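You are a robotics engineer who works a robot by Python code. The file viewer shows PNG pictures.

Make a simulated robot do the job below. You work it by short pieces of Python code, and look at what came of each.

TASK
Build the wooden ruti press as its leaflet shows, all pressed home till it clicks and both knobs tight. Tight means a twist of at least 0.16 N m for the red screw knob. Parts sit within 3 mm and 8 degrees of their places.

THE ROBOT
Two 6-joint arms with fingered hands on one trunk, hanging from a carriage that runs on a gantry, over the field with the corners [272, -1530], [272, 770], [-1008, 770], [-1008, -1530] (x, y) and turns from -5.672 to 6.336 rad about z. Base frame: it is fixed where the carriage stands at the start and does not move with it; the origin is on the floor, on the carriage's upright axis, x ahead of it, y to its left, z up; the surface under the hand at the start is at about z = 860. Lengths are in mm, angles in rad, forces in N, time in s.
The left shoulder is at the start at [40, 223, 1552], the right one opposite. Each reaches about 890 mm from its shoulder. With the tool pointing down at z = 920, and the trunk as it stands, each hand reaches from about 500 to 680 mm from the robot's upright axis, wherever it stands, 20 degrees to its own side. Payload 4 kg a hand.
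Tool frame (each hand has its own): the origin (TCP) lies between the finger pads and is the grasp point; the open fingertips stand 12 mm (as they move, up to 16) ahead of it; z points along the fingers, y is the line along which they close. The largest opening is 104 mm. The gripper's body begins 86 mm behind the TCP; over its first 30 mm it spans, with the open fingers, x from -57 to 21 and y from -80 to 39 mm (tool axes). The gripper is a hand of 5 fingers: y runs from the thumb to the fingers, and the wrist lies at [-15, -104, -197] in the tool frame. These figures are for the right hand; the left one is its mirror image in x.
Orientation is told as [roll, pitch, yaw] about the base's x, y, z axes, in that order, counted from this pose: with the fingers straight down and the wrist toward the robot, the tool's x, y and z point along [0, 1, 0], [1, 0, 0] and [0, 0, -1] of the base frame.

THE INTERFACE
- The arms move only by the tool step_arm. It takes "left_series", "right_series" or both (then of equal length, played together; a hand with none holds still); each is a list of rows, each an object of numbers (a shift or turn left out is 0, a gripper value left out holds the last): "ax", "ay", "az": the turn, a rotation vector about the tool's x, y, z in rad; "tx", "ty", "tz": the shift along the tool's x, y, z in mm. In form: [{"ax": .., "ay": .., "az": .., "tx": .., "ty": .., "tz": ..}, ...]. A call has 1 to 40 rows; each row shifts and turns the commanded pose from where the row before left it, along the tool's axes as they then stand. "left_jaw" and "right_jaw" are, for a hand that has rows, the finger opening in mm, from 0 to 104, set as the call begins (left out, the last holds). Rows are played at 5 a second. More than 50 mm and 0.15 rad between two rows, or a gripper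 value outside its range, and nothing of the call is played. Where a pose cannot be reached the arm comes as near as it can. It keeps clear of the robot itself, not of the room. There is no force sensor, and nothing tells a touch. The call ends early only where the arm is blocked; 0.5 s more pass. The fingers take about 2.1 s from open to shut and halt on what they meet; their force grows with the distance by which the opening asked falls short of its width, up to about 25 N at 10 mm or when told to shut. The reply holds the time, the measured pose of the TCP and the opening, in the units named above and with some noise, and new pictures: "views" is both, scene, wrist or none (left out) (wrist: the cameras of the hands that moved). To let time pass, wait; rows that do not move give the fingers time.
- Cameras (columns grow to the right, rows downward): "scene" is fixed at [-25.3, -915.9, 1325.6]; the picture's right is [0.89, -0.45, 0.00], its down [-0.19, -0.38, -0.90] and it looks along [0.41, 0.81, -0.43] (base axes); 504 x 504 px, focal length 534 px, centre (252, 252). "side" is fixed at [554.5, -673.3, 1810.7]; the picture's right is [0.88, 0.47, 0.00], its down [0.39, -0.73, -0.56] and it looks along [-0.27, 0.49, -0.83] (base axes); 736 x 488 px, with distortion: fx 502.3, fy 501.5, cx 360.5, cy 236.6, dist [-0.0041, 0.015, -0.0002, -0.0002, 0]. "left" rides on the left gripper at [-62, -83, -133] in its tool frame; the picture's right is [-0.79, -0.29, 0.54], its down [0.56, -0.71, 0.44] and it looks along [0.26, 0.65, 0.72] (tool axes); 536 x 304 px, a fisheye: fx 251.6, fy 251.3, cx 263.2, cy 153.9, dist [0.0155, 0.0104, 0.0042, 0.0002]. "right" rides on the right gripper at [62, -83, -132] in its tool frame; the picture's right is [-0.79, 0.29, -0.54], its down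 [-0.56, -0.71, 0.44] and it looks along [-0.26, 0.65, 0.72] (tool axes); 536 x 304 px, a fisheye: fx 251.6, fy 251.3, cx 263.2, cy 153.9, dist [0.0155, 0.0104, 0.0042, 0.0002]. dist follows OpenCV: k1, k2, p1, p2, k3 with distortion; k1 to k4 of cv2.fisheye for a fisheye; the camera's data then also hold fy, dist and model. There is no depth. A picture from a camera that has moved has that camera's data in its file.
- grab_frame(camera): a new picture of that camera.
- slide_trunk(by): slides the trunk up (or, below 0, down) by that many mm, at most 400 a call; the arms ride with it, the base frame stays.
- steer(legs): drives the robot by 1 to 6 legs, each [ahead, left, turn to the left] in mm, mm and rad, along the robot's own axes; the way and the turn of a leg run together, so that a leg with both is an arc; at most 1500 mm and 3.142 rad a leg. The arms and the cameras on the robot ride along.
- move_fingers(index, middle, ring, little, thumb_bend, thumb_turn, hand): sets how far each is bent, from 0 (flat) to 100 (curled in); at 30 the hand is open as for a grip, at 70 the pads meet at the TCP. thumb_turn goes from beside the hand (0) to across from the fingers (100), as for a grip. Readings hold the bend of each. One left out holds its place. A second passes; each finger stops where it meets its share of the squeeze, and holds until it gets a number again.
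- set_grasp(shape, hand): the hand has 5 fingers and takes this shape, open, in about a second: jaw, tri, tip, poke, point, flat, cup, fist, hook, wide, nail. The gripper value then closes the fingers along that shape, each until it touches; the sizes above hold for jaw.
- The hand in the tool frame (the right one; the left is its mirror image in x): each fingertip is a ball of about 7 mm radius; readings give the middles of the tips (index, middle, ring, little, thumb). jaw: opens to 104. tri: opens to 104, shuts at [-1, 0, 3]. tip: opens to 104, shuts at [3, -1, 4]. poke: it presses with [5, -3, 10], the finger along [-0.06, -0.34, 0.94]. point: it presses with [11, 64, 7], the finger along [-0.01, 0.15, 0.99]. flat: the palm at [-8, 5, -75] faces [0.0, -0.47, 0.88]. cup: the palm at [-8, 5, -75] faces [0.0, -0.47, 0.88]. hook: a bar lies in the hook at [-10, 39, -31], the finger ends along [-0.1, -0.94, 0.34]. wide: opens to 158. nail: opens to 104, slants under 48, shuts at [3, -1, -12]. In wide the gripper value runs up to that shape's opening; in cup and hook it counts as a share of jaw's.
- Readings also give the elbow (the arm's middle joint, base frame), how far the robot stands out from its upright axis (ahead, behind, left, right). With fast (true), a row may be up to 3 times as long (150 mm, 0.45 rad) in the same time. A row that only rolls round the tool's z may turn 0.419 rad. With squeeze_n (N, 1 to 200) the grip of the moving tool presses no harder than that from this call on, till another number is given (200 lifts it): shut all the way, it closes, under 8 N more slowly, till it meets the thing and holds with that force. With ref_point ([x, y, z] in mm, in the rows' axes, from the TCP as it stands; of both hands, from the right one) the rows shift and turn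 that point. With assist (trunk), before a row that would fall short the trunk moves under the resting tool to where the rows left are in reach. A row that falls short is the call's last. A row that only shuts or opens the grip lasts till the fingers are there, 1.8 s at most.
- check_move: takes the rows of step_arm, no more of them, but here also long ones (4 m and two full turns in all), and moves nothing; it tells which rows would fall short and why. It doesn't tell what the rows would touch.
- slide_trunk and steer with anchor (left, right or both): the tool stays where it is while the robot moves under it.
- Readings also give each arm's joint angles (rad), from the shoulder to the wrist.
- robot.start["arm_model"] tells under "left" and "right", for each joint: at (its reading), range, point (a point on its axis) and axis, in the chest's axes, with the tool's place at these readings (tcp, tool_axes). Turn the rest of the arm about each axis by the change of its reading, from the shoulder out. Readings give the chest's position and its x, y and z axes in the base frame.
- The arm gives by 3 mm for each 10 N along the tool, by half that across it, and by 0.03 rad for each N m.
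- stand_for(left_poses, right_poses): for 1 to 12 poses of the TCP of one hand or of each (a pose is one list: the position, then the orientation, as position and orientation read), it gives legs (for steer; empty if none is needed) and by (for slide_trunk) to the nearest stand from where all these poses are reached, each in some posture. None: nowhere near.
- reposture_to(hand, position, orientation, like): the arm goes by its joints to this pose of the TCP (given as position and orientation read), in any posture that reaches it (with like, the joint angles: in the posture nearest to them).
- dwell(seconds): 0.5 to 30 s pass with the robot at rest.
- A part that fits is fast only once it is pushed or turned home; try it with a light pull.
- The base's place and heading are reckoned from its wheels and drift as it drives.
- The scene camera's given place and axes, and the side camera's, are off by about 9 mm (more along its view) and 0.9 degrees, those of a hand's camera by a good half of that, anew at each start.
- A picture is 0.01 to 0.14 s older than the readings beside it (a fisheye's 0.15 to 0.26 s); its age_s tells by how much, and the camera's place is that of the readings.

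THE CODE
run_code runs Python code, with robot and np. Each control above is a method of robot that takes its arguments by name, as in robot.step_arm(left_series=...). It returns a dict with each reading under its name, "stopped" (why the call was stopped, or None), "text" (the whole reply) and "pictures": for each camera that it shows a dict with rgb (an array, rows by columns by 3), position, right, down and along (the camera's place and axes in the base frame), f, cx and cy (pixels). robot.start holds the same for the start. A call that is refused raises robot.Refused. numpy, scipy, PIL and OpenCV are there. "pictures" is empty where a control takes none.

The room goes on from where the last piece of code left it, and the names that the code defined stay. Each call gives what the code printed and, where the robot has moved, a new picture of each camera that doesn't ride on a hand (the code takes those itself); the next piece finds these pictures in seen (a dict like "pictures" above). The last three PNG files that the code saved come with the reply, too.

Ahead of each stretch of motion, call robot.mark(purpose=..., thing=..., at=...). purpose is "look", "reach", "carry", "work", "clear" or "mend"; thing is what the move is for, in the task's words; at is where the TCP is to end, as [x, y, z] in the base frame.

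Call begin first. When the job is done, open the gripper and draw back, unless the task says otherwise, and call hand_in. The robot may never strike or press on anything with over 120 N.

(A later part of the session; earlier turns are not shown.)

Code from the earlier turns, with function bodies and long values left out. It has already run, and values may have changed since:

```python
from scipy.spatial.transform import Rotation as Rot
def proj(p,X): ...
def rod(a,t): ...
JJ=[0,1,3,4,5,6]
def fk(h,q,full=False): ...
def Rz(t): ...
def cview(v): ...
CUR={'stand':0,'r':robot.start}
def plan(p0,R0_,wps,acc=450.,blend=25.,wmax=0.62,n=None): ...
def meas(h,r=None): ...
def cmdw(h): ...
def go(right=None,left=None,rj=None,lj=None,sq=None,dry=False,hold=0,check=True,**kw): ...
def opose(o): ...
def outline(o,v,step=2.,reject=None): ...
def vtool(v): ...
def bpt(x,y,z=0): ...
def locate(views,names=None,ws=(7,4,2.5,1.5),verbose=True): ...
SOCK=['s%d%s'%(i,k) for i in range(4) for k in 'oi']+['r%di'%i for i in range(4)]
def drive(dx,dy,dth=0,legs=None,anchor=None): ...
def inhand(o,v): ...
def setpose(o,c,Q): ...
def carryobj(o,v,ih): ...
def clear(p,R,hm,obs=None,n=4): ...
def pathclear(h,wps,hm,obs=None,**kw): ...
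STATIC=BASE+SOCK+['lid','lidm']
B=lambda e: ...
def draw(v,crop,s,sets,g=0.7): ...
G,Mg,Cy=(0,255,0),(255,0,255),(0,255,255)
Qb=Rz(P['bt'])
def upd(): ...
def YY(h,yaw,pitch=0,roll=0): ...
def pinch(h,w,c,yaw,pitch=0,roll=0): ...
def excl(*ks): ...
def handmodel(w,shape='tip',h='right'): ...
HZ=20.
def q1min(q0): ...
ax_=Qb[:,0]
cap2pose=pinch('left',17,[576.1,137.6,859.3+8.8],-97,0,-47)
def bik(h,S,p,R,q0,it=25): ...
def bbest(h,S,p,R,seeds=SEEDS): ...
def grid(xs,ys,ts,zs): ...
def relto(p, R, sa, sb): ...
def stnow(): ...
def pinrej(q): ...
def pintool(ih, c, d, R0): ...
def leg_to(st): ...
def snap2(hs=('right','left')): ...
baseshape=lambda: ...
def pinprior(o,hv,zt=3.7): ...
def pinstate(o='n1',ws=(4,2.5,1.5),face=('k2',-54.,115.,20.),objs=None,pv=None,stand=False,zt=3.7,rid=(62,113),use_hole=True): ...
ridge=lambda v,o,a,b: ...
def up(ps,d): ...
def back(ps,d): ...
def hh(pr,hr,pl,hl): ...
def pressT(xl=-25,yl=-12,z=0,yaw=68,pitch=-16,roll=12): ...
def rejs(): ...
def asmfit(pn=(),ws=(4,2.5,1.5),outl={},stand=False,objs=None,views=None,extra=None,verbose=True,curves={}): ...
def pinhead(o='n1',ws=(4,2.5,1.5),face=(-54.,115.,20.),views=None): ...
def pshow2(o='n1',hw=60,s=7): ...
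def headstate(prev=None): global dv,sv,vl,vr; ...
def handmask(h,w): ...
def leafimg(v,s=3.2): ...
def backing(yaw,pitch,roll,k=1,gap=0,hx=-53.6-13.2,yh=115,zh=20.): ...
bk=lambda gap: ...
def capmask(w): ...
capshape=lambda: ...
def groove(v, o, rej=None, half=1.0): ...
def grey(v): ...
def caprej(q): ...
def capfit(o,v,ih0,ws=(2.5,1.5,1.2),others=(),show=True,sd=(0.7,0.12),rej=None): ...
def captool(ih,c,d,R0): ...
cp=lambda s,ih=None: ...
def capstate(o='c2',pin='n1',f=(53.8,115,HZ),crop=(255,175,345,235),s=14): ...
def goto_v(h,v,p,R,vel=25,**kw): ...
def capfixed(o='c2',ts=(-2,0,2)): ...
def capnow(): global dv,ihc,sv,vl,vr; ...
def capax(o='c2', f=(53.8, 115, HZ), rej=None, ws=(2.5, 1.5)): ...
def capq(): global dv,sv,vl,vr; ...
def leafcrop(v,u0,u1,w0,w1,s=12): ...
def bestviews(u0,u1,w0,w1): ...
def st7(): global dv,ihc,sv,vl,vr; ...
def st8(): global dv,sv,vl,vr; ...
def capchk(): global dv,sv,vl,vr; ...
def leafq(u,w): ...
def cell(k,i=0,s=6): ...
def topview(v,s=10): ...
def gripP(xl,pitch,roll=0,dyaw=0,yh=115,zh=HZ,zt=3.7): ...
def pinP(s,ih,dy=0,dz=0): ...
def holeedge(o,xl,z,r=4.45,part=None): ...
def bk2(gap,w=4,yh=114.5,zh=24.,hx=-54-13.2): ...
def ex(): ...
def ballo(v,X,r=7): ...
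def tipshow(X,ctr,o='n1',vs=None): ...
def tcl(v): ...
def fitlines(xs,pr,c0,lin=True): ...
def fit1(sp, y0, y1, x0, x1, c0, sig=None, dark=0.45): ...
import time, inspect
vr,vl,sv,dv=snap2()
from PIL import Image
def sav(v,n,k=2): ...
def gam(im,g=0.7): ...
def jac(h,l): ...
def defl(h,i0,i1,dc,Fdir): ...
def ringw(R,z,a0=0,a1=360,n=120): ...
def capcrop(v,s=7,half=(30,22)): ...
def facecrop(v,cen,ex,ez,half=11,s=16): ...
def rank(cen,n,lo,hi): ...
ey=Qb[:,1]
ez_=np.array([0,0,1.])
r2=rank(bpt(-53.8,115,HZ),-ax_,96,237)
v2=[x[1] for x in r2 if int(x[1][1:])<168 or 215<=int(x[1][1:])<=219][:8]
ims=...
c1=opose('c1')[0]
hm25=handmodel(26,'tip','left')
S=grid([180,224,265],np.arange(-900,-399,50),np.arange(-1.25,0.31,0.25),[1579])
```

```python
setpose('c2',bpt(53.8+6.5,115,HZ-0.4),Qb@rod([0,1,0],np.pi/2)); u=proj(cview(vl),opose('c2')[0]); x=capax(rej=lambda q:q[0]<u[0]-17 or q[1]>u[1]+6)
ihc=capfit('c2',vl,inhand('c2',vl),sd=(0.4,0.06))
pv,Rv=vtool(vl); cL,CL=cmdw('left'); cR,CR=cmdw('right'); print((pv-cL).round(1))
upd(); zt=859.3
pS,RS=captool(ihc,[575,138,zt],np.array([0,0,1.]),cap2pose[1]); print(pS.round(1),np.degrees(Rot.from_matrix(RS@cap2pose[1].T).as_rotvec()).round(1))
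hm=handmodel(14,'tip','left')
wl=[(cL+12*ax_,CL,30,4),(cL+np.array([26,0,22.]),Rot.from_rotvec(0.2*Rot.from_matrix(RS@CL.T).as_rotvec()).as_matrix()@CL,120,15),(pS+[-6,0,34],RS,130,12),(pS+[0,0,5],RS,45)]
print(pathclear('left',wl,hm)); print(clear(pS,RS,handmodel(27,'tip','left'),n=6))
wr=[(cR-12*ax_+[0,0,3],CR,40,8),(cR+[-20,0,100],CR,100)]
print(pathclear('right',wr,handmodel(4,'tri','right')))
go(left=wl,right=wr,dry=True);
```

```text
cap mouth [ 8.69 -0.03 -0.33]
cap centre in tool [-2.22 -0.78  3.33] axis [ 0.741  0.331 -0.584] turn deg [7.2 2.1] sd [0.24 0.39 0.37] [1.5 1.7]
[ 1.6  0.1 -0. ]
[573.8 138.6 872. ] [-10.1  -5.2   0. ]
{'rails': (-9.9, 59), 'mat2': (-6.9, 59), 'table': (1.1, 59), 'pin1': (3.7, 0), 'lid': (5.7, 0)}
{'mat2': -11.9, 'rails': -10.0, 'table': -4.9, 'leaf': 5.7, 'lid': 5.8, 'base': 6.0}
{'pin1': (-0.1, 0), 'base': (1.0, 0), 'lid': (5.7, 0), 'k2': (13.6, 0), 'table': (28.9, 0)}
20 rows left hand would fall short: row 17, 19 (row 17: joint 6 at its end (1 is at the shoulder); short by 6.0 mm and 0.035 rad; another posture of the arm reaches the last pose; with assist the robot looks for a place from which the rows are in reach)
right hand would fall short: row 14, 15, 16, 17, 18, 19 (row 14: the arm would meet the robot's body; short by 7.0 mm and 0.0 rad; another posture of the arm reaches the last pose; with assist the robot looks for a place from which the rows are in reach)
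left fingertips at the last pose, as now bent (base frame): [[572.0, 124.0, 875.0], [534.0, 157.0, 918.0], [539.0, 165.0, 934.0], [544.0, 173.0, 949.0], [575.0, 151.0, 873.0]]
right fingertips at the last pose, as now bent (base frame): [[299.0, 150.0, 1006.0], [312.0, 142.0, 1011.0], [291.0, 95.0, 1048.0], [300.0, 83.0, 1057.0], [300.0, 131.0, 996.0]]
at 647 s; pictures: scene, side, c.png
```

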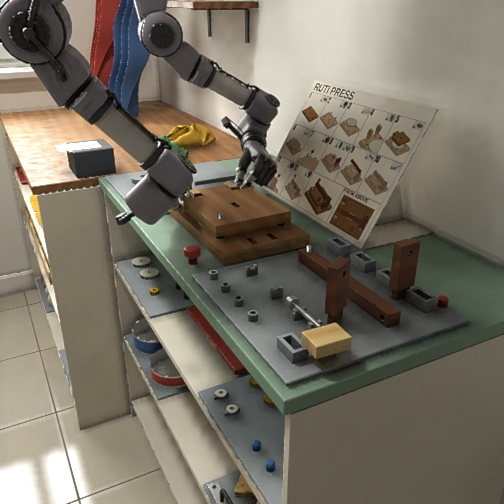

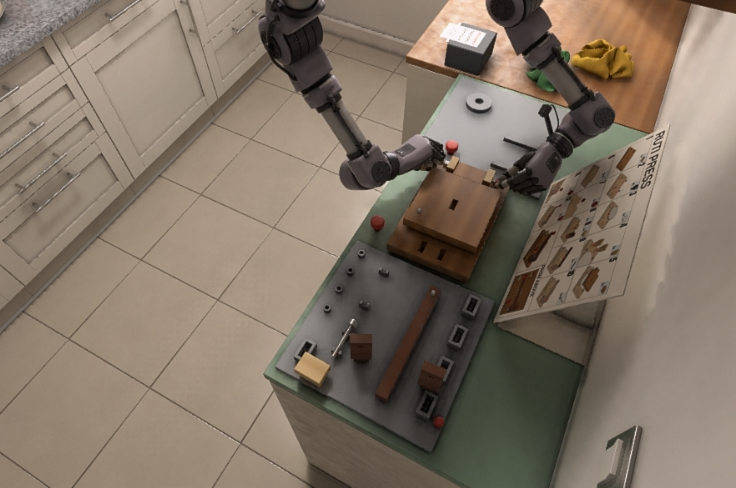

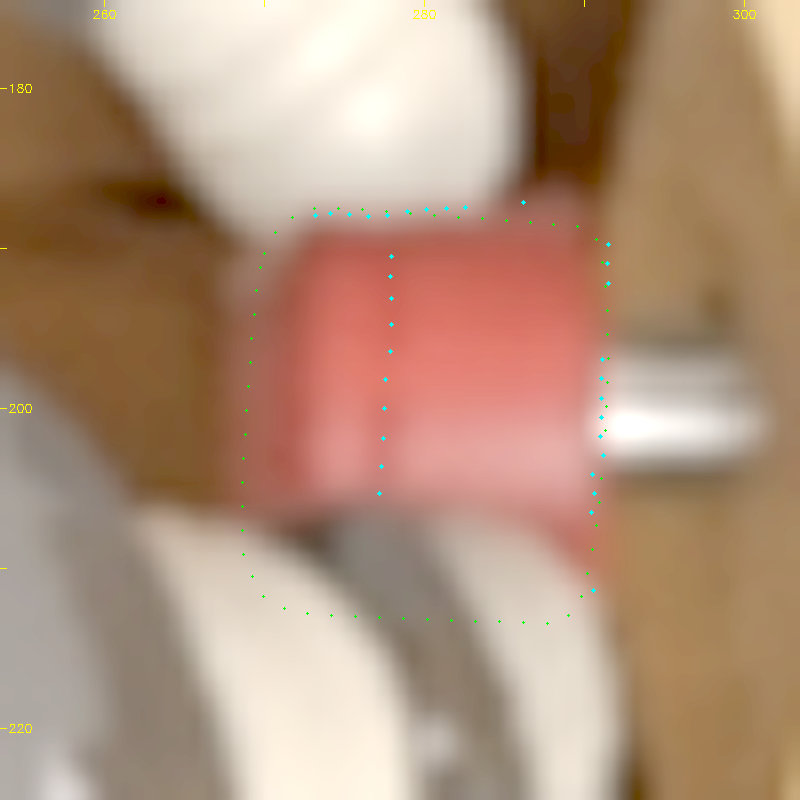

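```python
a0=np.array([0.72,0.21,-0.66]); a0/=np.linalg.norm(a0); ihc=(np.array([-2.4,-1.1,3.4])-8.8*a0,Rot.align_vectors([a0],[ihc[1][:,2]])[0].as_matrix()@ihc[1])
RS=cap2pose[1]; pS=np.array([573,139,zt+8.8])-RS@(ihc[0]+8.8*a0); print(pS.round(1),RS@a0)
def mid(R0,R1,f): return Rot.from_rotvec(f*Rot.from_matrix(R1@R0.T).as_rotvec()).as_matrix()@R0
wl=[(cL+10*ax_,CL,30,4),(cL+np.array([26,0,18.]),mid(CL,RS,0.2),120,15),(pS+[-5,0,32],RS,130,12),(pS+[0,0,4.5],RS,45)]
print(pathclear('left',wl,hm)); print(clear(pS,RS,handmodel(27,'tip','left'),n=6),clear(*cap2pose,handmodel(27,'tip','left'),n=6))
wr=[(cR-10*ax_+[0,0,4],CR,40,8),(cR+[-12,-12,45],CR,100)]
go(left=wl,right=wr,dry=True);
```

```text
[572.2 138.6 872.3] [ 0.02  -0.05   0.999]
{'lid': (3.2, 59), 'pin1': (3.6, 0), 'table': (4.3, 59), 'k1': (6.5, 0), 'base': (6.9, 0)}
{'table': -1.2, 'lid': 2.8, 'mat2': 3.6, 'rails': 6.0, 'leaf': 8.0, 'base': 14.2} {'table': 0.2, 'mat2': 4.6, 'lid': 5.3, 'leaf': 5.5, 'rails': 6.9, 'base': 16.9}
19 rows every row is in reach
left fingertips at the last pose, as now bent (base frame): [[571.0, 125.0, 872.0], [537.0, 150.0, 924.0], [544.0, 155.0, 941.0], [550.0, 161.0, 956.0], [574.0, 153.0, 874.0]]
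right fingertips at the last pose, as now bent (base frame): [[308.0, 138.0, 951.0], [321.0, 130.0, 956.0], [300.0, 83.0, 993.0], [309.0, 71.0, 1002.0], [309.0, 119.0, 941.0]]
at 647 s; pictures: scene, side
```

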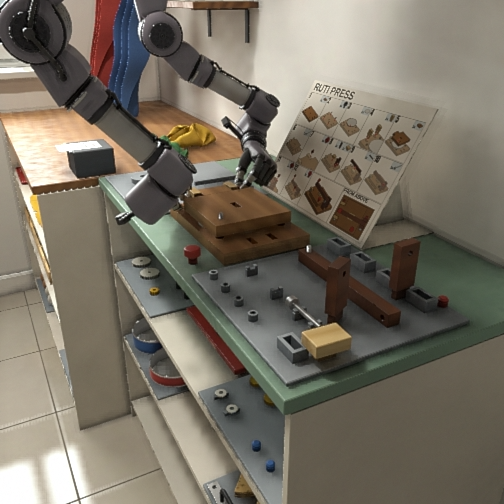

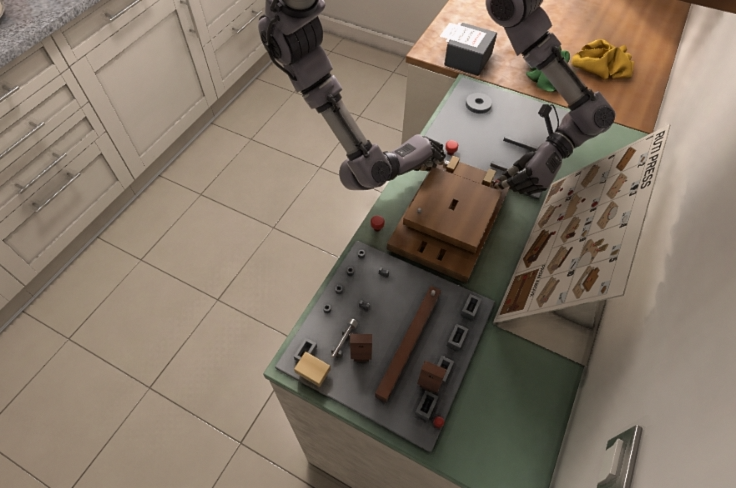

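```python
pS=pS+[2.3,0,0]
wl=[(cL+10*ax_,CL,30,4),(cL+np.array([26,0,18.]),mid(CL,RS,0.2),120,15),(pS+[-5,0,32],RS,130,12),(pS+[0,0,4.5],RS,45)]
BK0=(cR.copy(),CR.copy(),vtool(vr)); PL0=(cL.copy(),CL.copy(),vtool(vl))
robot.mark(purpose='mend',thing='red cap',at=[float(x) for x in pS])
go(left=wl,right=wr,sq=11)
vr,vl,sv,dv=snap2(); asmfit(verbose=False); carryobj('c2',vl,ihc); pv,Rv=vtool(vl); print((pv-cmdw('left')[0]).round(1),opose('c2')[0].round(1))
ih2=capfit('c2',vl,ihc); print(opose('c2')[0].round(1),opose('c2')[1][:,2].round(2)); sav(vl,'a.png',3)
```

```text
r t=650.7 pos [310.3 127.5 950.5] err [-0.4  0.1  0.5] roterr [ 0.09  0.05 -0.04] w 3.9 chest 1579
l t=650.7 pos [577.2 138.4 877.3] err [ 2.7 -0.2  0.5] roterr [-0.34 -0.17  0.14] w 14.7 chest 1579
[ 3.1 -1.   0.5] [578.2 138.3 864.3]
cap centre in tool [-0.84 -1.55  3.2 ] axis [ 0.741  0.266 -0.617] turn deg [3.9 1.8] sd [0.63 0.49 0.28] [2.1 1.9]
[578.7 139.5 865.5] [ 0.07 -0.1   0.99]
at 651 s; pictures: scene, side, c.png, a.png
```

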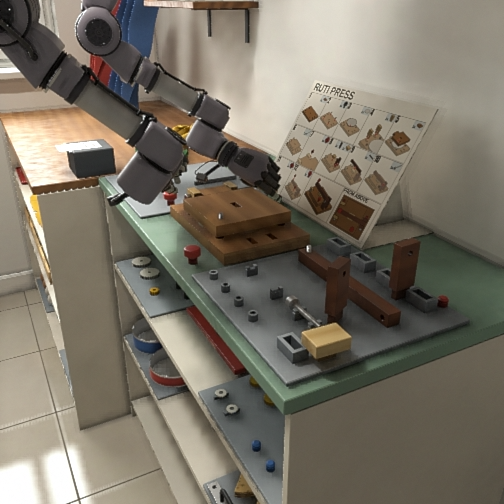

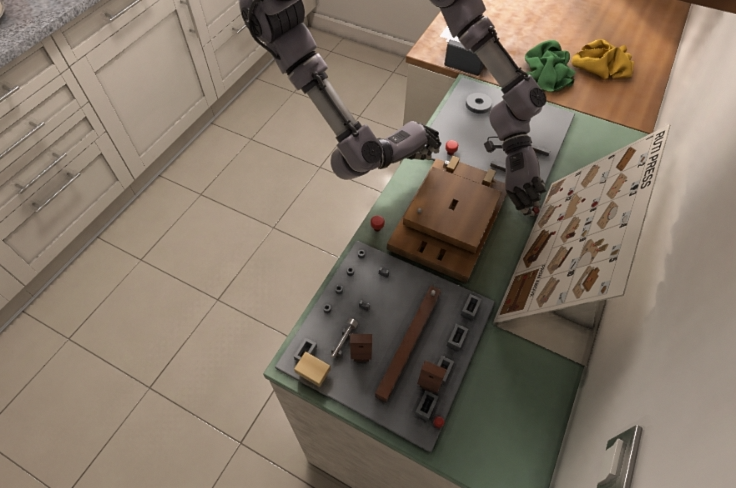

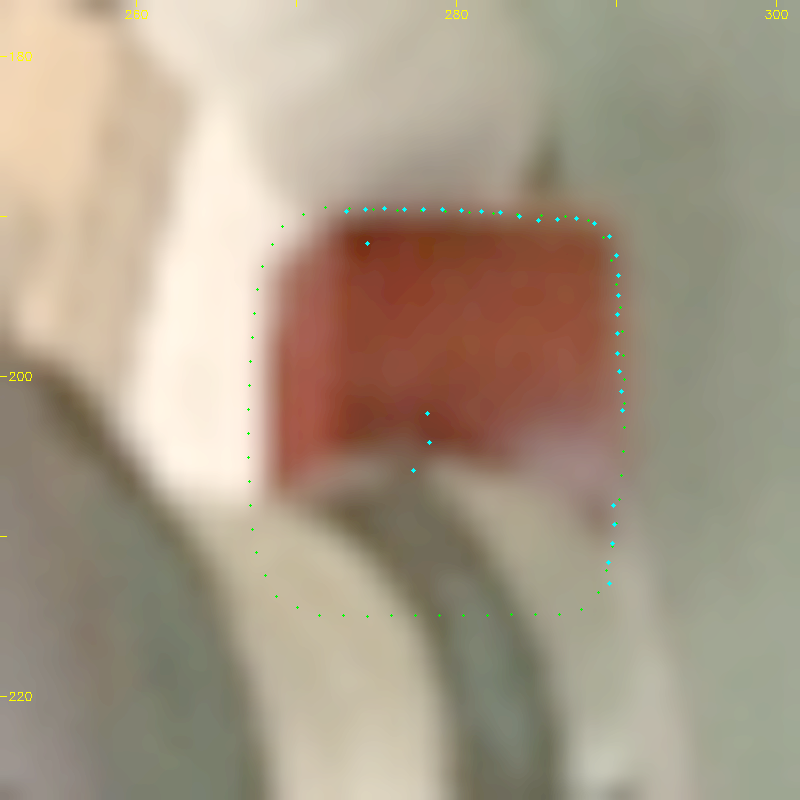

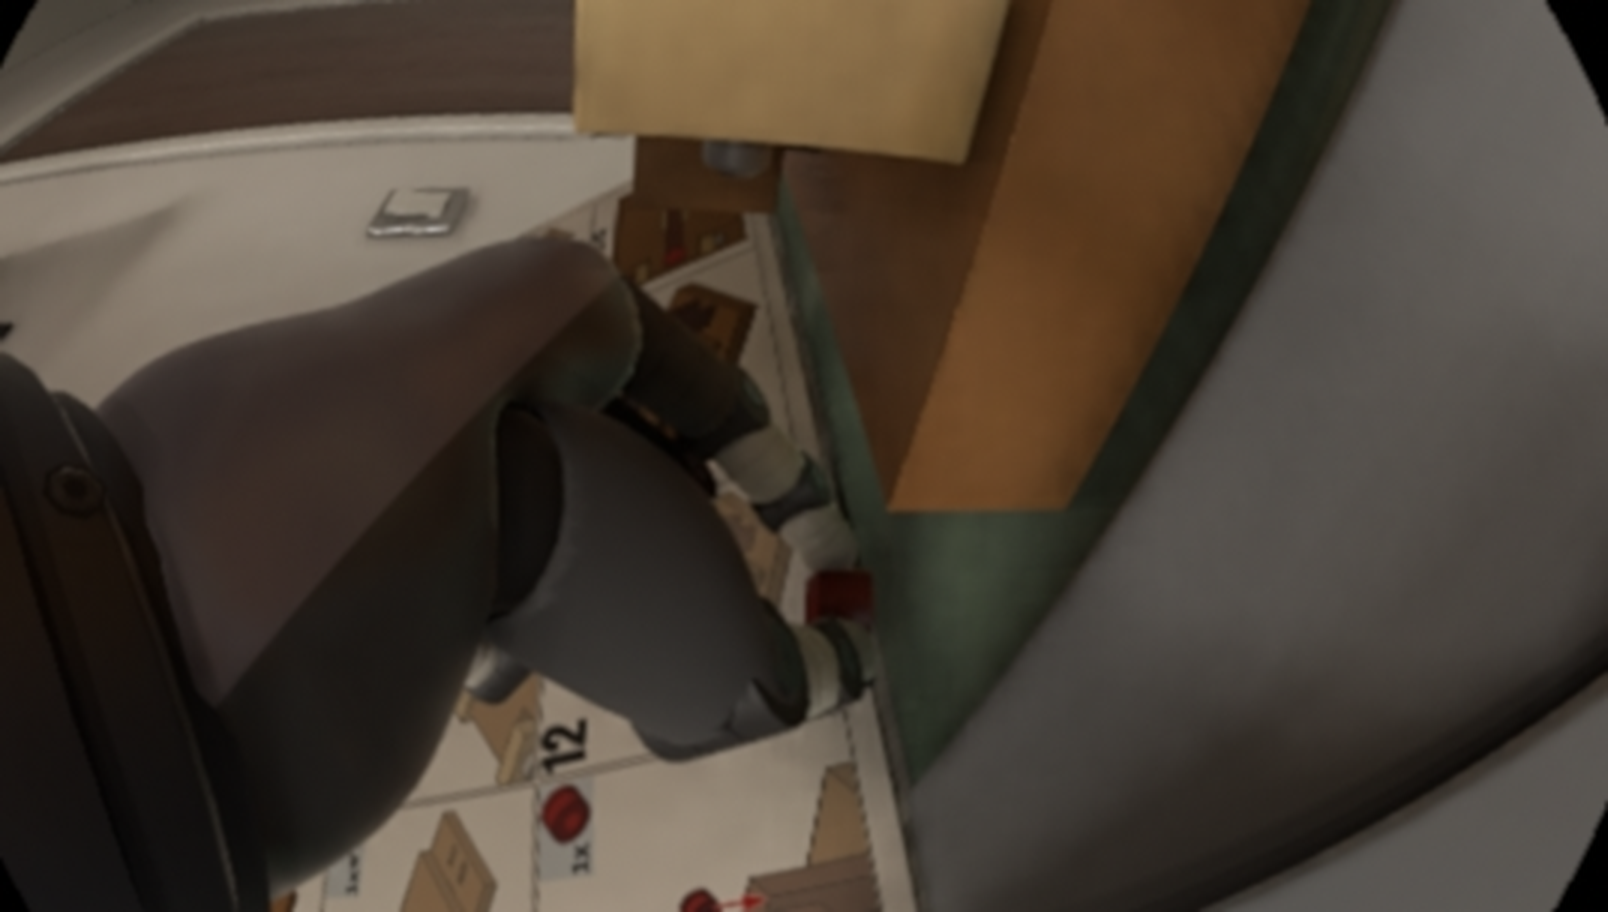

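```python
cL,CL=cmdw('left')
go(left=[(cL+[-3.5,0.5,-5.6],CL,14)])
robot.mark(purpose='clear',thing='red cap',at=[560,140,905])
cL,CL=cmdw('left'); go(left=[(cL+[0,0,0.3],CL,5)],lj=27,hold=2)
vr,vl,sv,dv=snap2(); asmfit(verbose=False); pv,Rv=vtool(vl); print((pv-cL).round(1))
setpose('c2',np.array([575.5,139,zt]),np.eye(3)); 
Image.fromarray(draw(vl,(240,160,330,245),10,[(outline('c2',vl,step=2)()[0],G)],g=0.5)).save('a.png')
def arc(s0,leg,f):
    a,l,t=leg; th=t*f; M=np.eye(2)*f if abs(t)<1e-4 else np.array([[np.sin(th),np.cos(th)-1],[1-np.cos(th),np.sin(th)]])/t
    d=Rz(s0[2])[:2,:2]@M@[a,l]; return (s0[0]+d[0],s0[1]+d[1],s0[2]+th,s0[3])
def legs_via(s0,sts):
    out=[]
    for st in sts:
        th=st[2]-s0[2]; D=(Rz(s0[2]).T@np.array([st[0]-s0[0],st[1]-s0[1],0]))[:2]
        M=np.eye(2) if abs(th)<1e-4 else np.array([[np.sin(th),np.cos(th)-1],[1-np.cos(th),np.sin(th)]])/th
        out.append([*map(float,np.linalg.solve(M,D)),float(th)]); s0=st
    return out
def driveclear(s0,sts,hands,obs=None,n=25):
    res={h:{} for h in hands}; s=s0; xm=-1e9
    for leg,st in zip(legs_via(s0,sts),sts):
        for f in np.linspace(0,1,n):
            sb=arc(s,leg,f); xm=max(xm,sb[0])
            for h,(p,R,hm_) in hands.items():
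                pp_,RR=relto(p,R,s0,sb)
                for k,d in clear(pp_,RR,hm_,obs,n=99).items():
                    if d<res[h].get(k,(1e9,))[0]: res[h][k]=(d,round(sb[1]))
        s=st
    return {h:dict(sorted(r.items(),key=lambda t:t[1])[:4]) for h,r in res.items()},round(xm)
stC=(205,-560,-0.8,1579); s0=stnow()
pP,RP=pinch('left',17,c1+[0,0,8.8],58,0,-47); print(bbest('left',np.array([stC],float),pP,RP))
for yaw,roll,pos in ((-20,-25,(500,230,1005)),(10,-30,(490,280,1005)),(30,-30,(470,320,1005)),(60,-30,(450,380,1005))):
    Rm=YY('left',yaw,0,roll); print(yaw,bbest('left',np.array([s0],float),np.array(pos,float),Rm),relto(pos,Rm,s0,stC)[0].round())
    print(driveclear(s0,[stC],{'left':(np.array(pos,float),Rm,hm25),'right':(*cmdw('right'),handmodel(4,'tri','right'))}))
```

```text
l t=651.7 pos [574.9 138.1 873.4] err [ 3.9 -1.   2.2] roterr [-0.34 -0.28  0.04] w 14.5 chest 1579
l t=653.6 pos [573.7 137.2 874.3] err [ 2.7 -1.9  2.8] roterr [-0.23 -0.28  0.04] w 29.1 chest 1579
[ 1.9 -2.2  1. ]
(array([0.154]), array([[ 0.12 ,  0.028,  0.609, -0.443, -1.75 ,  1.863]]))
-20 (array([-1.633]), array([[-0.728, -0.381,  1.801, -1.066, -0.348,  0.076]])) [ 494. -614. 1005.]
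({'left': {'o2': (25.8, -362), 'lid': (76.5, 13), 'k1': (77.8, 70), 'leaf': (78.6, -189)}, 'right': {'stud2': (6.0, -16), 'o1': (12.8, -334), 'lid': (13.7, -16), 'g': (28.0, -391)}}, 263)
10 (array([-1.241]), array([[-0.647, -0.381,  1.696, -1.472, -0.769,  0.835]])) [ 511. -566. 1005.]
({'left': {'o2': (25.9, -391), 'leaf': (70.1, -218), 'lid': (76.4, -16), 'k1': (77.8, 41)}, 'right': {'stud2': (6.0, -16), 'o1': (12.8, -334), 'lid': (13.7, -16), 'g': (28.0, -391)}}, 263)
30 (array([-0.846]), array([[-0.595, -0.381,  1.701, -1.349, -1.058,  0.999]])) [ 515. -522. 1005.]
({'left': {'o2': (26.0, -420), 'leaf': (72.9, -247), 'k1': (75.3, 13), 'lid': (75.4, -45)}, 'right': {'stud2': (6.0, -16), 'o1': (12.8, -334), 'lid': (13.7, -16), 'g': (28.0, -391)}}, 263)
60 (array([-0.089]), array([[-0.48 , -0.279,  1.721, -1.031, -1.527,  1.233]])) [ 529. -460. 1005.]
({'left': {'o2': (25.9, -476), 'leaf': (68.2, -334), 'lid': (76.1, -73), 'k1': (78.0, -45)}, 'right': {'stud2': (6.0, -16), 'o1': (12.8, -334), 'lid': (13.7, -16), 'g': (28.0, -391)}}, 263)
at 654 s; pictures: scene, side, a.png
```

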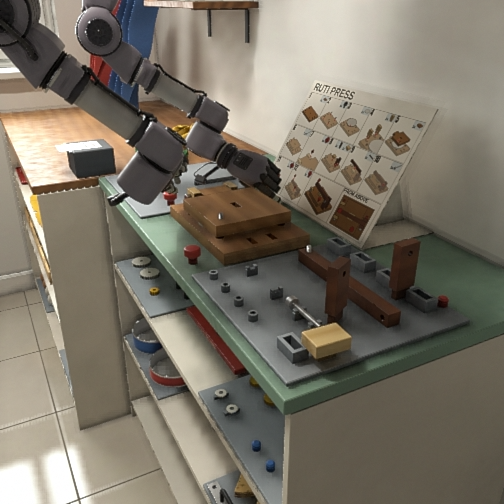

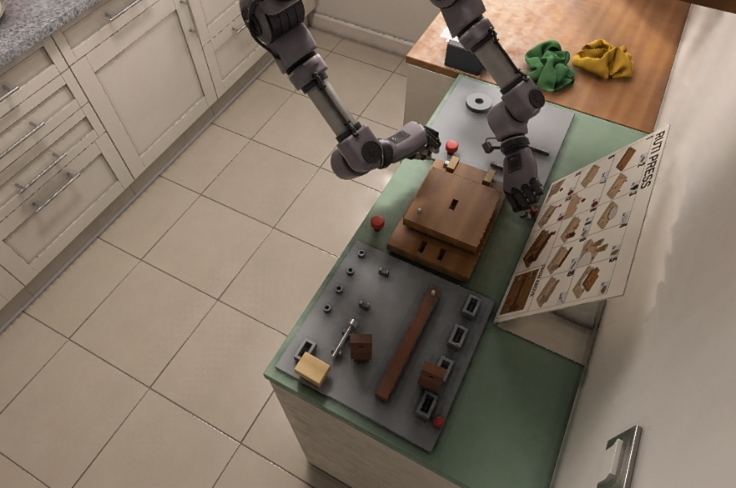

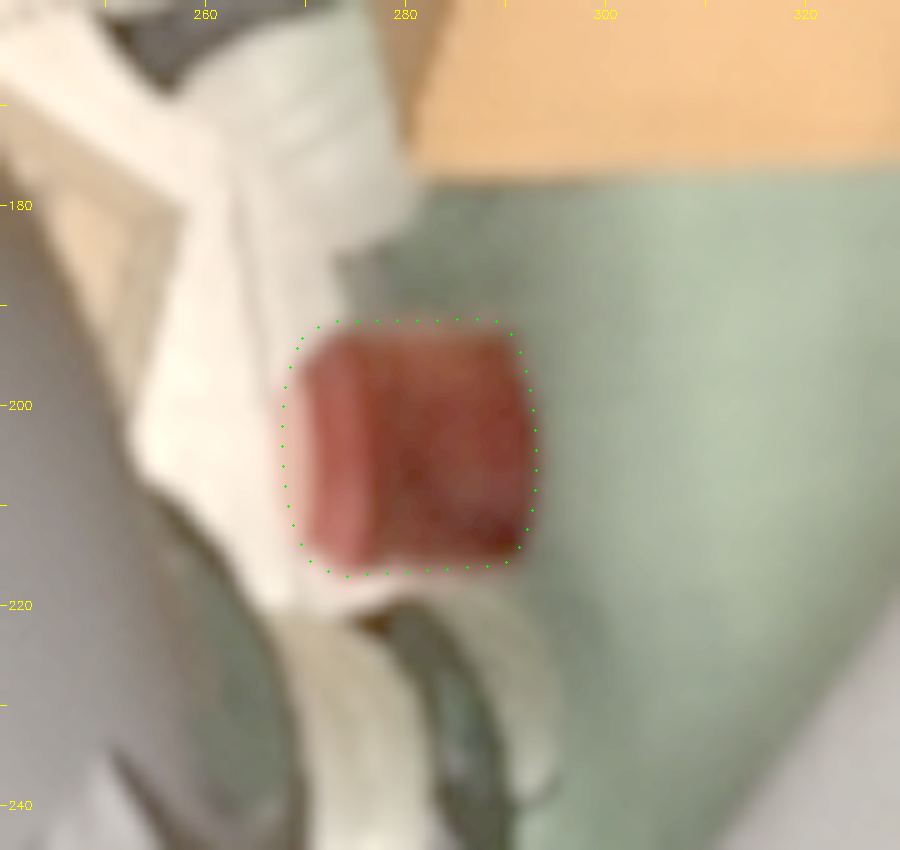

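```python
WR=np.array([15,-104,-197.]); cL,CL=cmdw('left'); cR,CR=cmdw('right')
hov=(pP+[0,0,135],RP); pre=relto(*hov,stC,s0); print(pre[0].round(),(pre[0]+pre[1]@WR).round(),(cL+CL@WR).round())
def bywrist(w,R): return np.asarray(w,float)-R@WR,R
w1=(cL+CL@[0,0,-14]+[0,0,22],CL,70,15)
wl=[w1,(*bywrist((440,300,1130),YY('left',-65,0,-30)),260,60),(*bywrist((490,340,1175),YY('left',0,0,-25)),260,60),(*bywrist((540,355,1175),YY('left',50,0,-33)),260,60),(*pre,260)]
print([w[0].round().tolist() for w in wl]); print(pathclear('left',wl,hm25))
wr=[(cR+[-5,-10,16],CR,40)]
ps=go(left=wl,right=wr,dry=True,wmax=0.72)
print(driveclear(s0,[stC],{'left':(*pre,hm25),'right':(*wr[0][:2],handmodel(4,'tri','right'))}))
```

```text
[ 458.  446. 1017.] [ 604.  335. 1145.] [ 439.  265. 1000.]
[[561.0, 141.0, 903.0], [561.0, 242.0, 952.0], [594.0, 410.0, 990.0], [534.0, 496.0, 1002.0], [458.0, 446.0, 1017.0]]
{'table': (1.0, 0), 'lid': (1.2, 0), 'mat2': (4.9, 0), 'rails': (8.7, 0), 'leaf': (10.5, 0)}
29 rows left hand would fall short: row 6, 7, 8, 9, 10, 11, 12, 13, 14, 15, 16, 17, 18, 19, 20, 21, 22, 23, 24, 25, 26, 27, 28 (row 6: the arm would meet the robot's body; short by 9.0 mm and 0.035 rad; the last pose is in reach with the trunk moved by -250.0 mm; with assist the robot looks for a place from which the rows are in reach)
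left fingertips at the last pose, as now bent (base frame): [[454.0, 467.0, 1012.0], [483.0, 439.0, 1056.0], [478.0, 432.0, 1072.0], [472.0, 426.0, 1087.0], [454.0, 424.0, 1012.0]]
right fingertips at the last pose, as now bent (base frame): [[302.0, 128.0, 968.0], [315.0, 120.0, 972.0], [294.0, 74.0, 1010.0], [303.0, 61.0, 1019.0], [303.0, 109.0, 957.0]]
({'left': {'leaf': (-24.0, -247), 'o2': (40.9, -504), 'wall': (42.1, -276), 'lid': (99.0, -131)}, 'right': {'o1': (21.2, -334), 'stud2': (23.7, -16), 'lid': (29.7, 13), 'g': (44.0, -391)}}, 263)
at 654 s; pictures: scene, side
```

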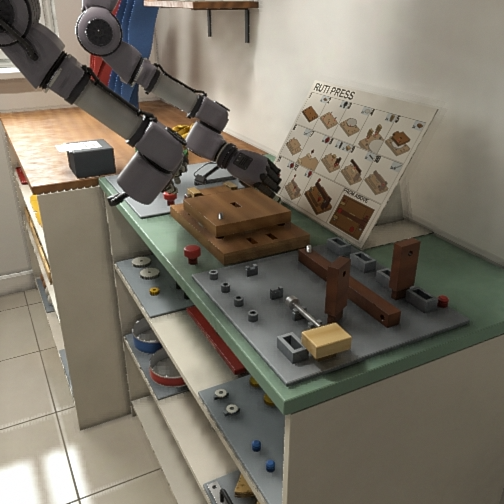

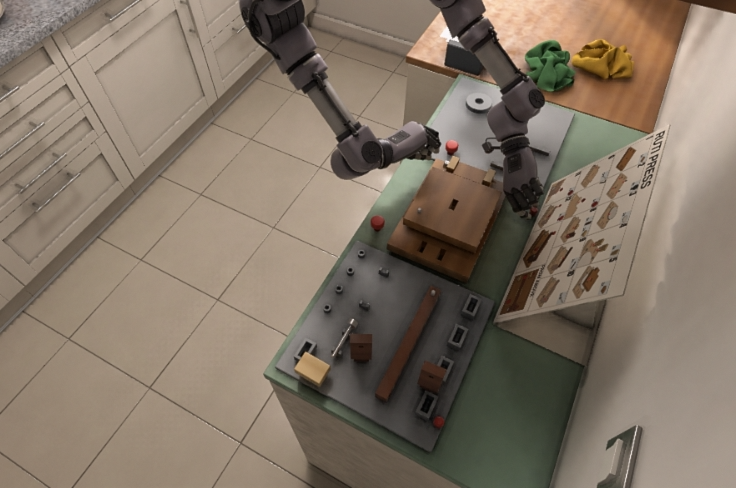

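```python
def q6(h): return np.array(CUR['r'][h+'_joint angles'])[JJ]
def q7(q): o=np.zeros(7); o[JJ]=q; return o
def fkst(h,q,st):
    p,R=fk(h,q7(q)); Q_=Rz(st[2]); return Q_@p+[st[0],st[1],st[3]],Q_@R
def ikst(h,st,p,R,q0):
    q,E=bik(h,np.array([st],float),np.asarray(p,float),R,q0,it=60); return q[0],E[0]
qn=q6('left'); print(qn,fkst('left',qn,s0)[0],meas('left')[0])
for st in ((205,-560,-0.8,1579),(205,-620,-0.8,1579),(190,-620,-0.9,1579),(220,-660,-0.7,1579)):
    q,E=ikst('left',st,pP,RP,[0.1,0,0.6,-0.4,-1.75,1.86]); print(st,'pick',q.round(2),E.round(1))
    for d in ((0,0,135),(-60,0,125),(-60,30,125),(-40,-20,125)):
        for Rm in (RP,YY('left',50,0,-25)):
            q2,E=ikst('left',st,pP+d,Rm,q); pre=fkst('left',q2,s0)
            print('    ',d,q2.round(2),'m%.2f'%(q2[1]-q1min(q2[0])),driveclear(s0,[st],{'left':(*pre,hm25)},obs=['leaf','o2','o1','wall'],n=15))
```

```text
[-0.316 -0.075  1.325  1.531 -0.525 -2.834] [573.862 136.68  873.322] [573.731 137.193 874.3  ]
(205, -560, -0.8, 1579) pick [ 0.12  0.03  0.61 -0.44 -1.75  1.86] 0.0
     (0, 0, 135) [-0.14  0.04  1.42 -0.55 -1.99  1.58] m0.23 ({'left': {'leaf': (-22.5, -69), 'wall': (30.6, -268), 'o2': (57.8, -512), 'o1': (189.8, -512)}}, 263)
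     (0, 0, 135) [-0.44 -0.01  1.82 -0.63 -1.82  1.5 ] m0.18 ({'left': {'o2': (40.8, -512), 'leaf': (51.2, -367), 'wall': (109.8, -268), 'o1': (152.6, -512)}}, 263)
     (-60, 0, 125) [-0.25 -0.06  1.48 -0.62 -1.99  1.63] m0.13 ({'left': {'leaf': (7.5, -218), 'o2': (11.0, -512), 'wall': (91.4, -268), 'o1': (123.4, -512)}}, 263)
     (-60, 0, 125) [-0.55 -0.16  1.83 -0.77 -1.72  1.53] m0.03 ({'left': {'o2': (26.4, -512), 'o1': (92.5, -512), 'leaf': (97.4, -367), 'wall': (168.2, -268)}}, 263)
     (-60, 30, 125) [-0.31 -0.01  1.53 -0.57 -1.99  1.63] m0.18 ({'left': {'o2': (-0.2, -512), 'leaf': (13.5, -268), 'wall': (99.2, -268), 'o1': (118.8, -512)}}, 263)
     (-60, 30, 125) [-0.61 -0.09  1.87 -0.7  -1.71  1.55] m0.10 ({'left': {'o2': (24.3, -560), 'o1': (89.3, -560), 'leaf': (101.3, -415), 'wall': (175.1, -268)}}, 263)
     (-40, -20, 125) [-0.17 -0.06  1.42 -0.62 -1.99  1.62] m0.13 ({'left': {'leaf': (-14.3, -218), 'o2': (17.7, -464), 'wall': (66.3, -218), 'o1': (150.3, -512)}}, 263)
     (-40, -20, 125) [-0.47 -0.15  1.79 -0.77 -1.76  1.51] m0.04 ({'left': {'o2': (25.6, -512), 'leaf': (77.8, -367), 'o1': (113.6, -512), 'wall': (144.2, -268)}}, 263)
(205, -620, -0.8, 1579) pick [-0.    0.1   0.74 -0.4  -1.73  1.81] 0.0
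     (0, 0, 135) [-0.26  0.15  1.51 -0.42 -1.99  1.6 ] m0.34 ({'left': {'leaf': (-23.7, -248), 'wall': (41.9, -356), 'o2': (50.5, -568), 'o1': (183.2, -568)}}, 267)
     (0, 0, 135) [-0.57  0.14  1.89 -0.47 -1.79  1.58] m0.33 ({'left': {'o2': (40.4, -568), 'leaf': (56.3, -409), 'wall': (118.7, -356), 'o1': (151.5, -568)}}, 267)
     (-60, 0, 125) [-0.37  0.05  1.57 -0.51 -1.99  1.64] m0.24 ({'left': {'o2': (6.5, -568), 'leaf': (16.7, -302), 'wall': (103.2, -356), 'o1': (116.5, -568)}}, 267)
     (-60, 0, 125) [-0.68 -0.02  1.9  -0.62 -1.7   1.59] m0.17 ({'left': {'o2': (27.5, -568), 'o1': (91.3, -568), 'leaf': (102.7, -409), 'wall': (177.7, -356)}}, 267)
     (-60, 30, 125) [-0.43  0.1   1.6  -0.44 -1.99  1.66] m0.29 ({'left': {'o2': (3.3, -568), 'leaf': (23.5, -302), 'wall': (110.4, -356), 'o1': (112.3, -568)}}, 267)
     (-60, 30, 125) [-0.74  0.06  1.92 -0.54 -1.67  1.64] m0.25 ({'left': {'o2': (24.3, -620), 'o1': (89.2, -620), 'leaf': (104.3, -463), 'wall': (183.5, -356)}}, 267)
     (-40, -20, 125) [-0.29  0.04  1.51 -0.52 -1.99  1.62] m0.23 ({'left': {'leaf': (-3.0, -248), 'o2': (15.6, -516), 'wall': (78.0, -302), 'o1': (143.5, -568)}}, 267)
     (-40, -20, 125) [-0.6  -0.02  1.87 -0.62 -1.74  1.56] m0.17 ({'left': {'o2': (25.3, -568), 'leaf': (82.8, -409), 'o1': (111.9, -568), 'wall': (154.0, -302)}}, 267)
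(190, -620, -0.9, 1579) pick [-0.06  0.16  0.78 -0.27 -1.74  1.84] 0.0
     (0, 0, 135) [-0.33  0.25  1.56 -0.22 -1.99  1.72] m0.44 ({'left': {'leaf': (-22.9, -195), 'wall': (30.9, -358), 'o2': (54.6, -569), 'o1': (187.0, -569)}}, 270)
     (0, 0, 135) [-0.65  0.24  1.92 -0.32 -1.82  1.73] m0.43 ({'left': {'o2': (41.2, -569), 'leaf': (53.3, -411), 'wall': (110.2, -358), 'o1': (153.5, -569)}}, 270)
     (-60, 0, 125) [-0.43  0.13  1.62 -0.32 -1.99  1.75] m0.32 ({'left': {'leaf': (7.4, -304), 'o2': (8.4, -569), 'wall': (91.4, -304), 'o1': (121.8, -569)}}, 270)
     (-60, 0, 125) [-0.73  0.07  1.93 -0.49 -1.74  1.71] m0.26 ({'left': {'o2': (27.4, -569), 'o1': (93.3, -569), 'leaf': (99.4, -411), 'wall': (168.6, -358)}}, 270)
     (-60, 30, 125) [-0.5   0.19  1.65 -0.25 -1.99  1.78] m0.38 ({'left': {'o2': (-1.3, -569), 'leaf': (15.7, -304), 'wall': (100.6, -358), 'o1': (114.3, -569)}}, 270)
     (-60, 30, 125) [-0.8   0.14  1.94 -0.42 -1.7   1.77] m0.33 ({'left': {'o2': (24.3, -620), 'o1': (89.2, -620), 'leaf': (101.7, -464), 'wall': (175.5, -358)}}, 270)
     (-40, -20, 125) [-0.35  0.13  1.57 -0.33 -1.99  1.73] m0.32 ({'left': {'leaf': (-14.0, -304), 'o2': (19.3, -517), 'wall': (65.2, -304), 'o1': (150.5, -569)}}, 270)
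     (-40, -20, 125) [-0.65  0.08  1.9  -0.48 -1.78  1.68] m0.27 ({'left': {'o2': (25.9, -569), 'leaf': (79.1, -411), 'o1': (113.7, -569), 'wall': (144.3, -304)}}, 270)
(220, -660, -0.7, 1579) pick [-0.02  0.09  0.75 -0.49 -1.69  1.77] 0.0
     (0, 0, 135) [-0.28  0.14  1.5  -0.51 -1.99  1.52] m0.33 ({'left': {'leaf': (-14.8, -324), 'o2': (40.6, -605), 'wall': (60.0, -380), 'o1': (171.4, -605)}}, 267)
     (0, 0, 135) [-0.59  0.15  1.89 -0.5  -1.72  1.51] m0.34 ({'left': {'o2': (39.6, -605), 'leaf': (62.5, -437), 'wall': (132.3, -380), 'o1': (148.9, -605)}}, 267)
     (-60, 0, 125) [-0.4   0.05  1.57 -0.58 -1.99  1.57] m0.24 ({'left': {'o2': (10.5, -605), 'leaf': (32.9, -324), 'o1': (104.2, -605), 'wall': (121.8, -380)}}, 267)
     (-60, 0, 125) [-0.71  0.01  1.9  -0.64 -1.62  1.54] m0.20 ({'left': {'o2': (27.9, -605), 'o1': (88.9, -605), 'leaf': (109.1, -437), 'wall': (191.6, -380)}}, 267)
     (-60, 30, 125) [-0.45  0.11  1.6  -0.51 -1.99  1.59] m0.30 ({'left': {'o2': (13.0, -660), 'leaf': (38.7, -324), 'o1': (103.3, -660), 'wall': (127.3, -437)}}, 267)
     (-60, 30, 125) [-0.77  0.09  1.92 -0.56 -1.6   1.59] m0.28 ({'left': {'o2': (24.4, -660), 'o1': (89.2, -660), 'leaf': (109.1, -493), 'wall': (195.7, -437)}}, 267)
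     (-40, -20, 125) [-0.32  0.04  1.52 -0.6  -1.99  1.55] m0.23 ({'left': {'leaf': (14.2, -324), 'o2': (19.3, -605), 'wall': (97.7, -380), 'o1': (129.7, -605)}}, 267)
     (-40, -20, 125) [-0.63 -0.    1.88 -0.65 -1.66  1.5 ] m0.19 ({'left': {'o2': (24.8, -605), 'leaf': (89.6, -437), 'o1': (109.1, -605), 'wall': (168.6, -380)}}, 267)
at 654 s; pictures: none, as the robot has not moved
```

```python
stC=(205,-580,-0.8,1579); Rm=YY('left',50,0,-25)
qpre,E=ikst('left',stC,pP+[0,0,125],Rm,[-0.45,0,1.8,-0.6,-1.8,1.5]); print(qpre.round(2),E)
def jpath(h,qa,qb,st,n=6,v=260,bl=60,bump=None):
    return [(*fkst(h,qa+(qb-qa)*f+(0 if bump is None else np.asarray(bump)*4*f*(1-f)),st),v,bl) for f in np.linspace(0,1,n+1)[1:]]
w1=(cL+CL@[0,0,-12]+[0,4,32],CL,80,15); q1_,E=ikst('left',s0,w1[0],w1[1],qn)
wl=[w1]+jpath('left',q1_,qpre,s0,bump=[0,0.05,0.1,0,0,0])
print([w[0].round().tolist() for w in wl]); print(pathclear('left',wl,hm25,excl('table','mat2')))
ps=go(left=wl,right=wr,dry=True,wmax=0.7)
print(driveclear(s0,[stC],{'left':(*wl[-1][:2],hm25),'right':(*wr[0][:2],handmodel(4,'tri','right'))}))
```

```text
[-0.48  0.03  1.81 -0.58 -1.79  1.54] 0.0003850952008551274
[[562.0, 144.0, 912.0], [537.0, 172.0, 910.0], [504.0, 223.0, 909.0], [476.0, 285.0, 920.0], [458.0, 346.0, 941.0], [451.0, 404.0, 968.0], [448.0, 463.0, 1006.0]]
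{'lid': (1.6, 0), 'rails': (9.2, 0), 'leaf': (10.4, 0), 'k1': (15.4, 0), 'base': (15.4, 0)}
32 rows every row is in reach
left fingertips at the last pose, as now bent (base frame): [[451.0, 482.0, 1000.0], [454.0, 457.0, 1054.0], [442.0, 455.0, 1068.0], [430.0, 454.0, 1080.0], [438.0, 441.0, 1004.0]]
right fingertips at the last pose, as now bent (base frame): [[303.0, 127.0, 966.0], [316.0, 119.0, 971.0], [295.0, 72.0, 1009.0], [303.0, 60.0, 1017.0], [303.0, 107.0, 956.0]]
({'left': {'o2': (32.3, -523), 'leaf': (47.2, -406), 'lid': (88.2, -139), 'k1': (97.8, -79)}, 'right': {'o1': (19.8, -317), 'stud2': (24.8, -20), 'lid': (29.7, 10), 'g': (44.0, -377)}}, 264)
at 654 s; pictures: scene, side
```

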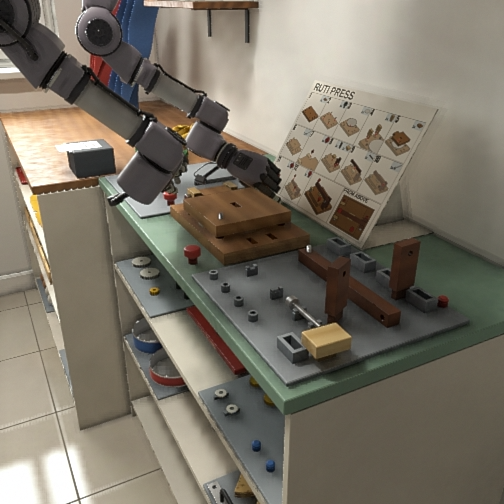

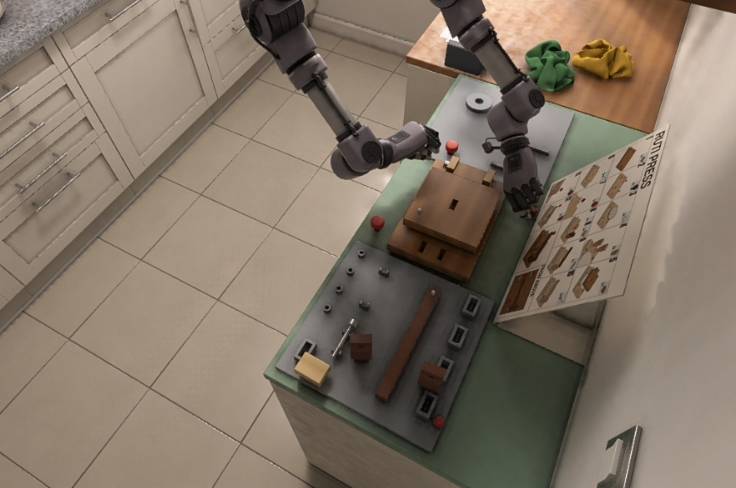

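```python
wl2=[(w[0]+[0,0,dz],)+tuple(w[1:]) for w,dz in zip(wl,(0,18,32,34,26,14,0))]
def pathclear2(h,wps,hm,obs=None,skip=0,start=None,**kw):
    ps=plan(*(start or cmdw(h)),wps,n=80,**kw); best={}
    for i,(p,R) in list(enumerate(ps))[skip:]:
        for k,d in clear(p,R,hm,obs,n=99).items():
            if d<best.get(k,(1e9,))[0]: best[k]=(d,i)
    return dict(sorted(best.items(),key=lambda t:t[1])[:5])
pc_=pathclear2('left',wl2,hm25,skip=8); print(pc_)
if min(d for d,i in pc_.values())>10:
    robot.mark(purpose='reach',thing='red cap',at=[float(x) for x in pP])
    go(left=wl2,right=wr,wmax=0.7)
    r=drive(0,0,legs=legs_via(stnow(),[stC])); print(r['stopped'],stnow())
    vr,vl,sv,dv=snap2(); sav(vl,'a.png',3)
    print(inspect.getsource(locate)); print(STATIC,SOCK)
```

```text
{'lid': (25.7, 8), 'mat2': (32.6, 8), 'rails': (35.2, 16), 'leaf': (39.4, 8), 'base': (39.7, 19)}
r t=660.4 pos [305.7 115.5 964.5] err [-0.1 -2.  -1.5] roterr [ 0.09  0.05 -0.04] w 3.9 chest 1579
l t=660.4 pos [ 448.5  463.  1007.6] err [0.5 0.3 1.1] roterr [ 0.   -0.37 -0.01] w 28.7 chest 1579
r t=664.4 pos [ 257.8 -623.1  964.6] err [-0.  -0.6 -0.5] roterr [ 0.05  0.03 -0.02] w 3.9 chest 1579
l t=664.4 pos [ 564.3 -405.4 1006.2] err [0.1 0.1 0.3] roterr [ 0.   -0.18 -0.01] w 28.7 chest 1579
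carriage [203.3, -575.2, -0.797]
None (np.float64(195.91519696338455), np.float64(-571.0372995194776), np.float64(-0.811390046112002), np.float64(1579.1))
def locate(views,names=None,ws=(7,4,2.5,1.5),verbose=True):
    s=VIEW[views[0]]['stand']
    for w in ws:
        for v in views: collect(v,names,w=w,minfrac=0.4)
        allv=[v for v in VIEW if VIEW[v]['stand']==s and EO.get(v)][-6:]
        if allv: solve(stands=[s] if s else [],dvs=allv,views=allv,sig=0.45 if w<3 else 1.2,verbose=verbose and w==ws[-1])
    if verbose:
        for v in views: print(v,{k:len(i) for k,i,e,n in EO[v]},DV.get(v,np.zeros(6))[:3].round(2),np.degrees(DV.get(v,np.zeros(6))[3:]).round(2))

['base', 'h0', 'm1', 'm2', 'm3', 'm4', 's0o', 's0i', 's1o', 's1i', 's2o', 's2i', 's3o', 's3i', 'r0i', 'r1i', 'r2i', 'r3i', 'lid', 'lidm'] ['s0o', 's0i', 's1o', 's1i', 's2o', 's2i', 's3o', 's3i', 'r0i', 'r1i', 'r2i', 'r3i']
at 664 s; pictures: scene, side, a.png
```

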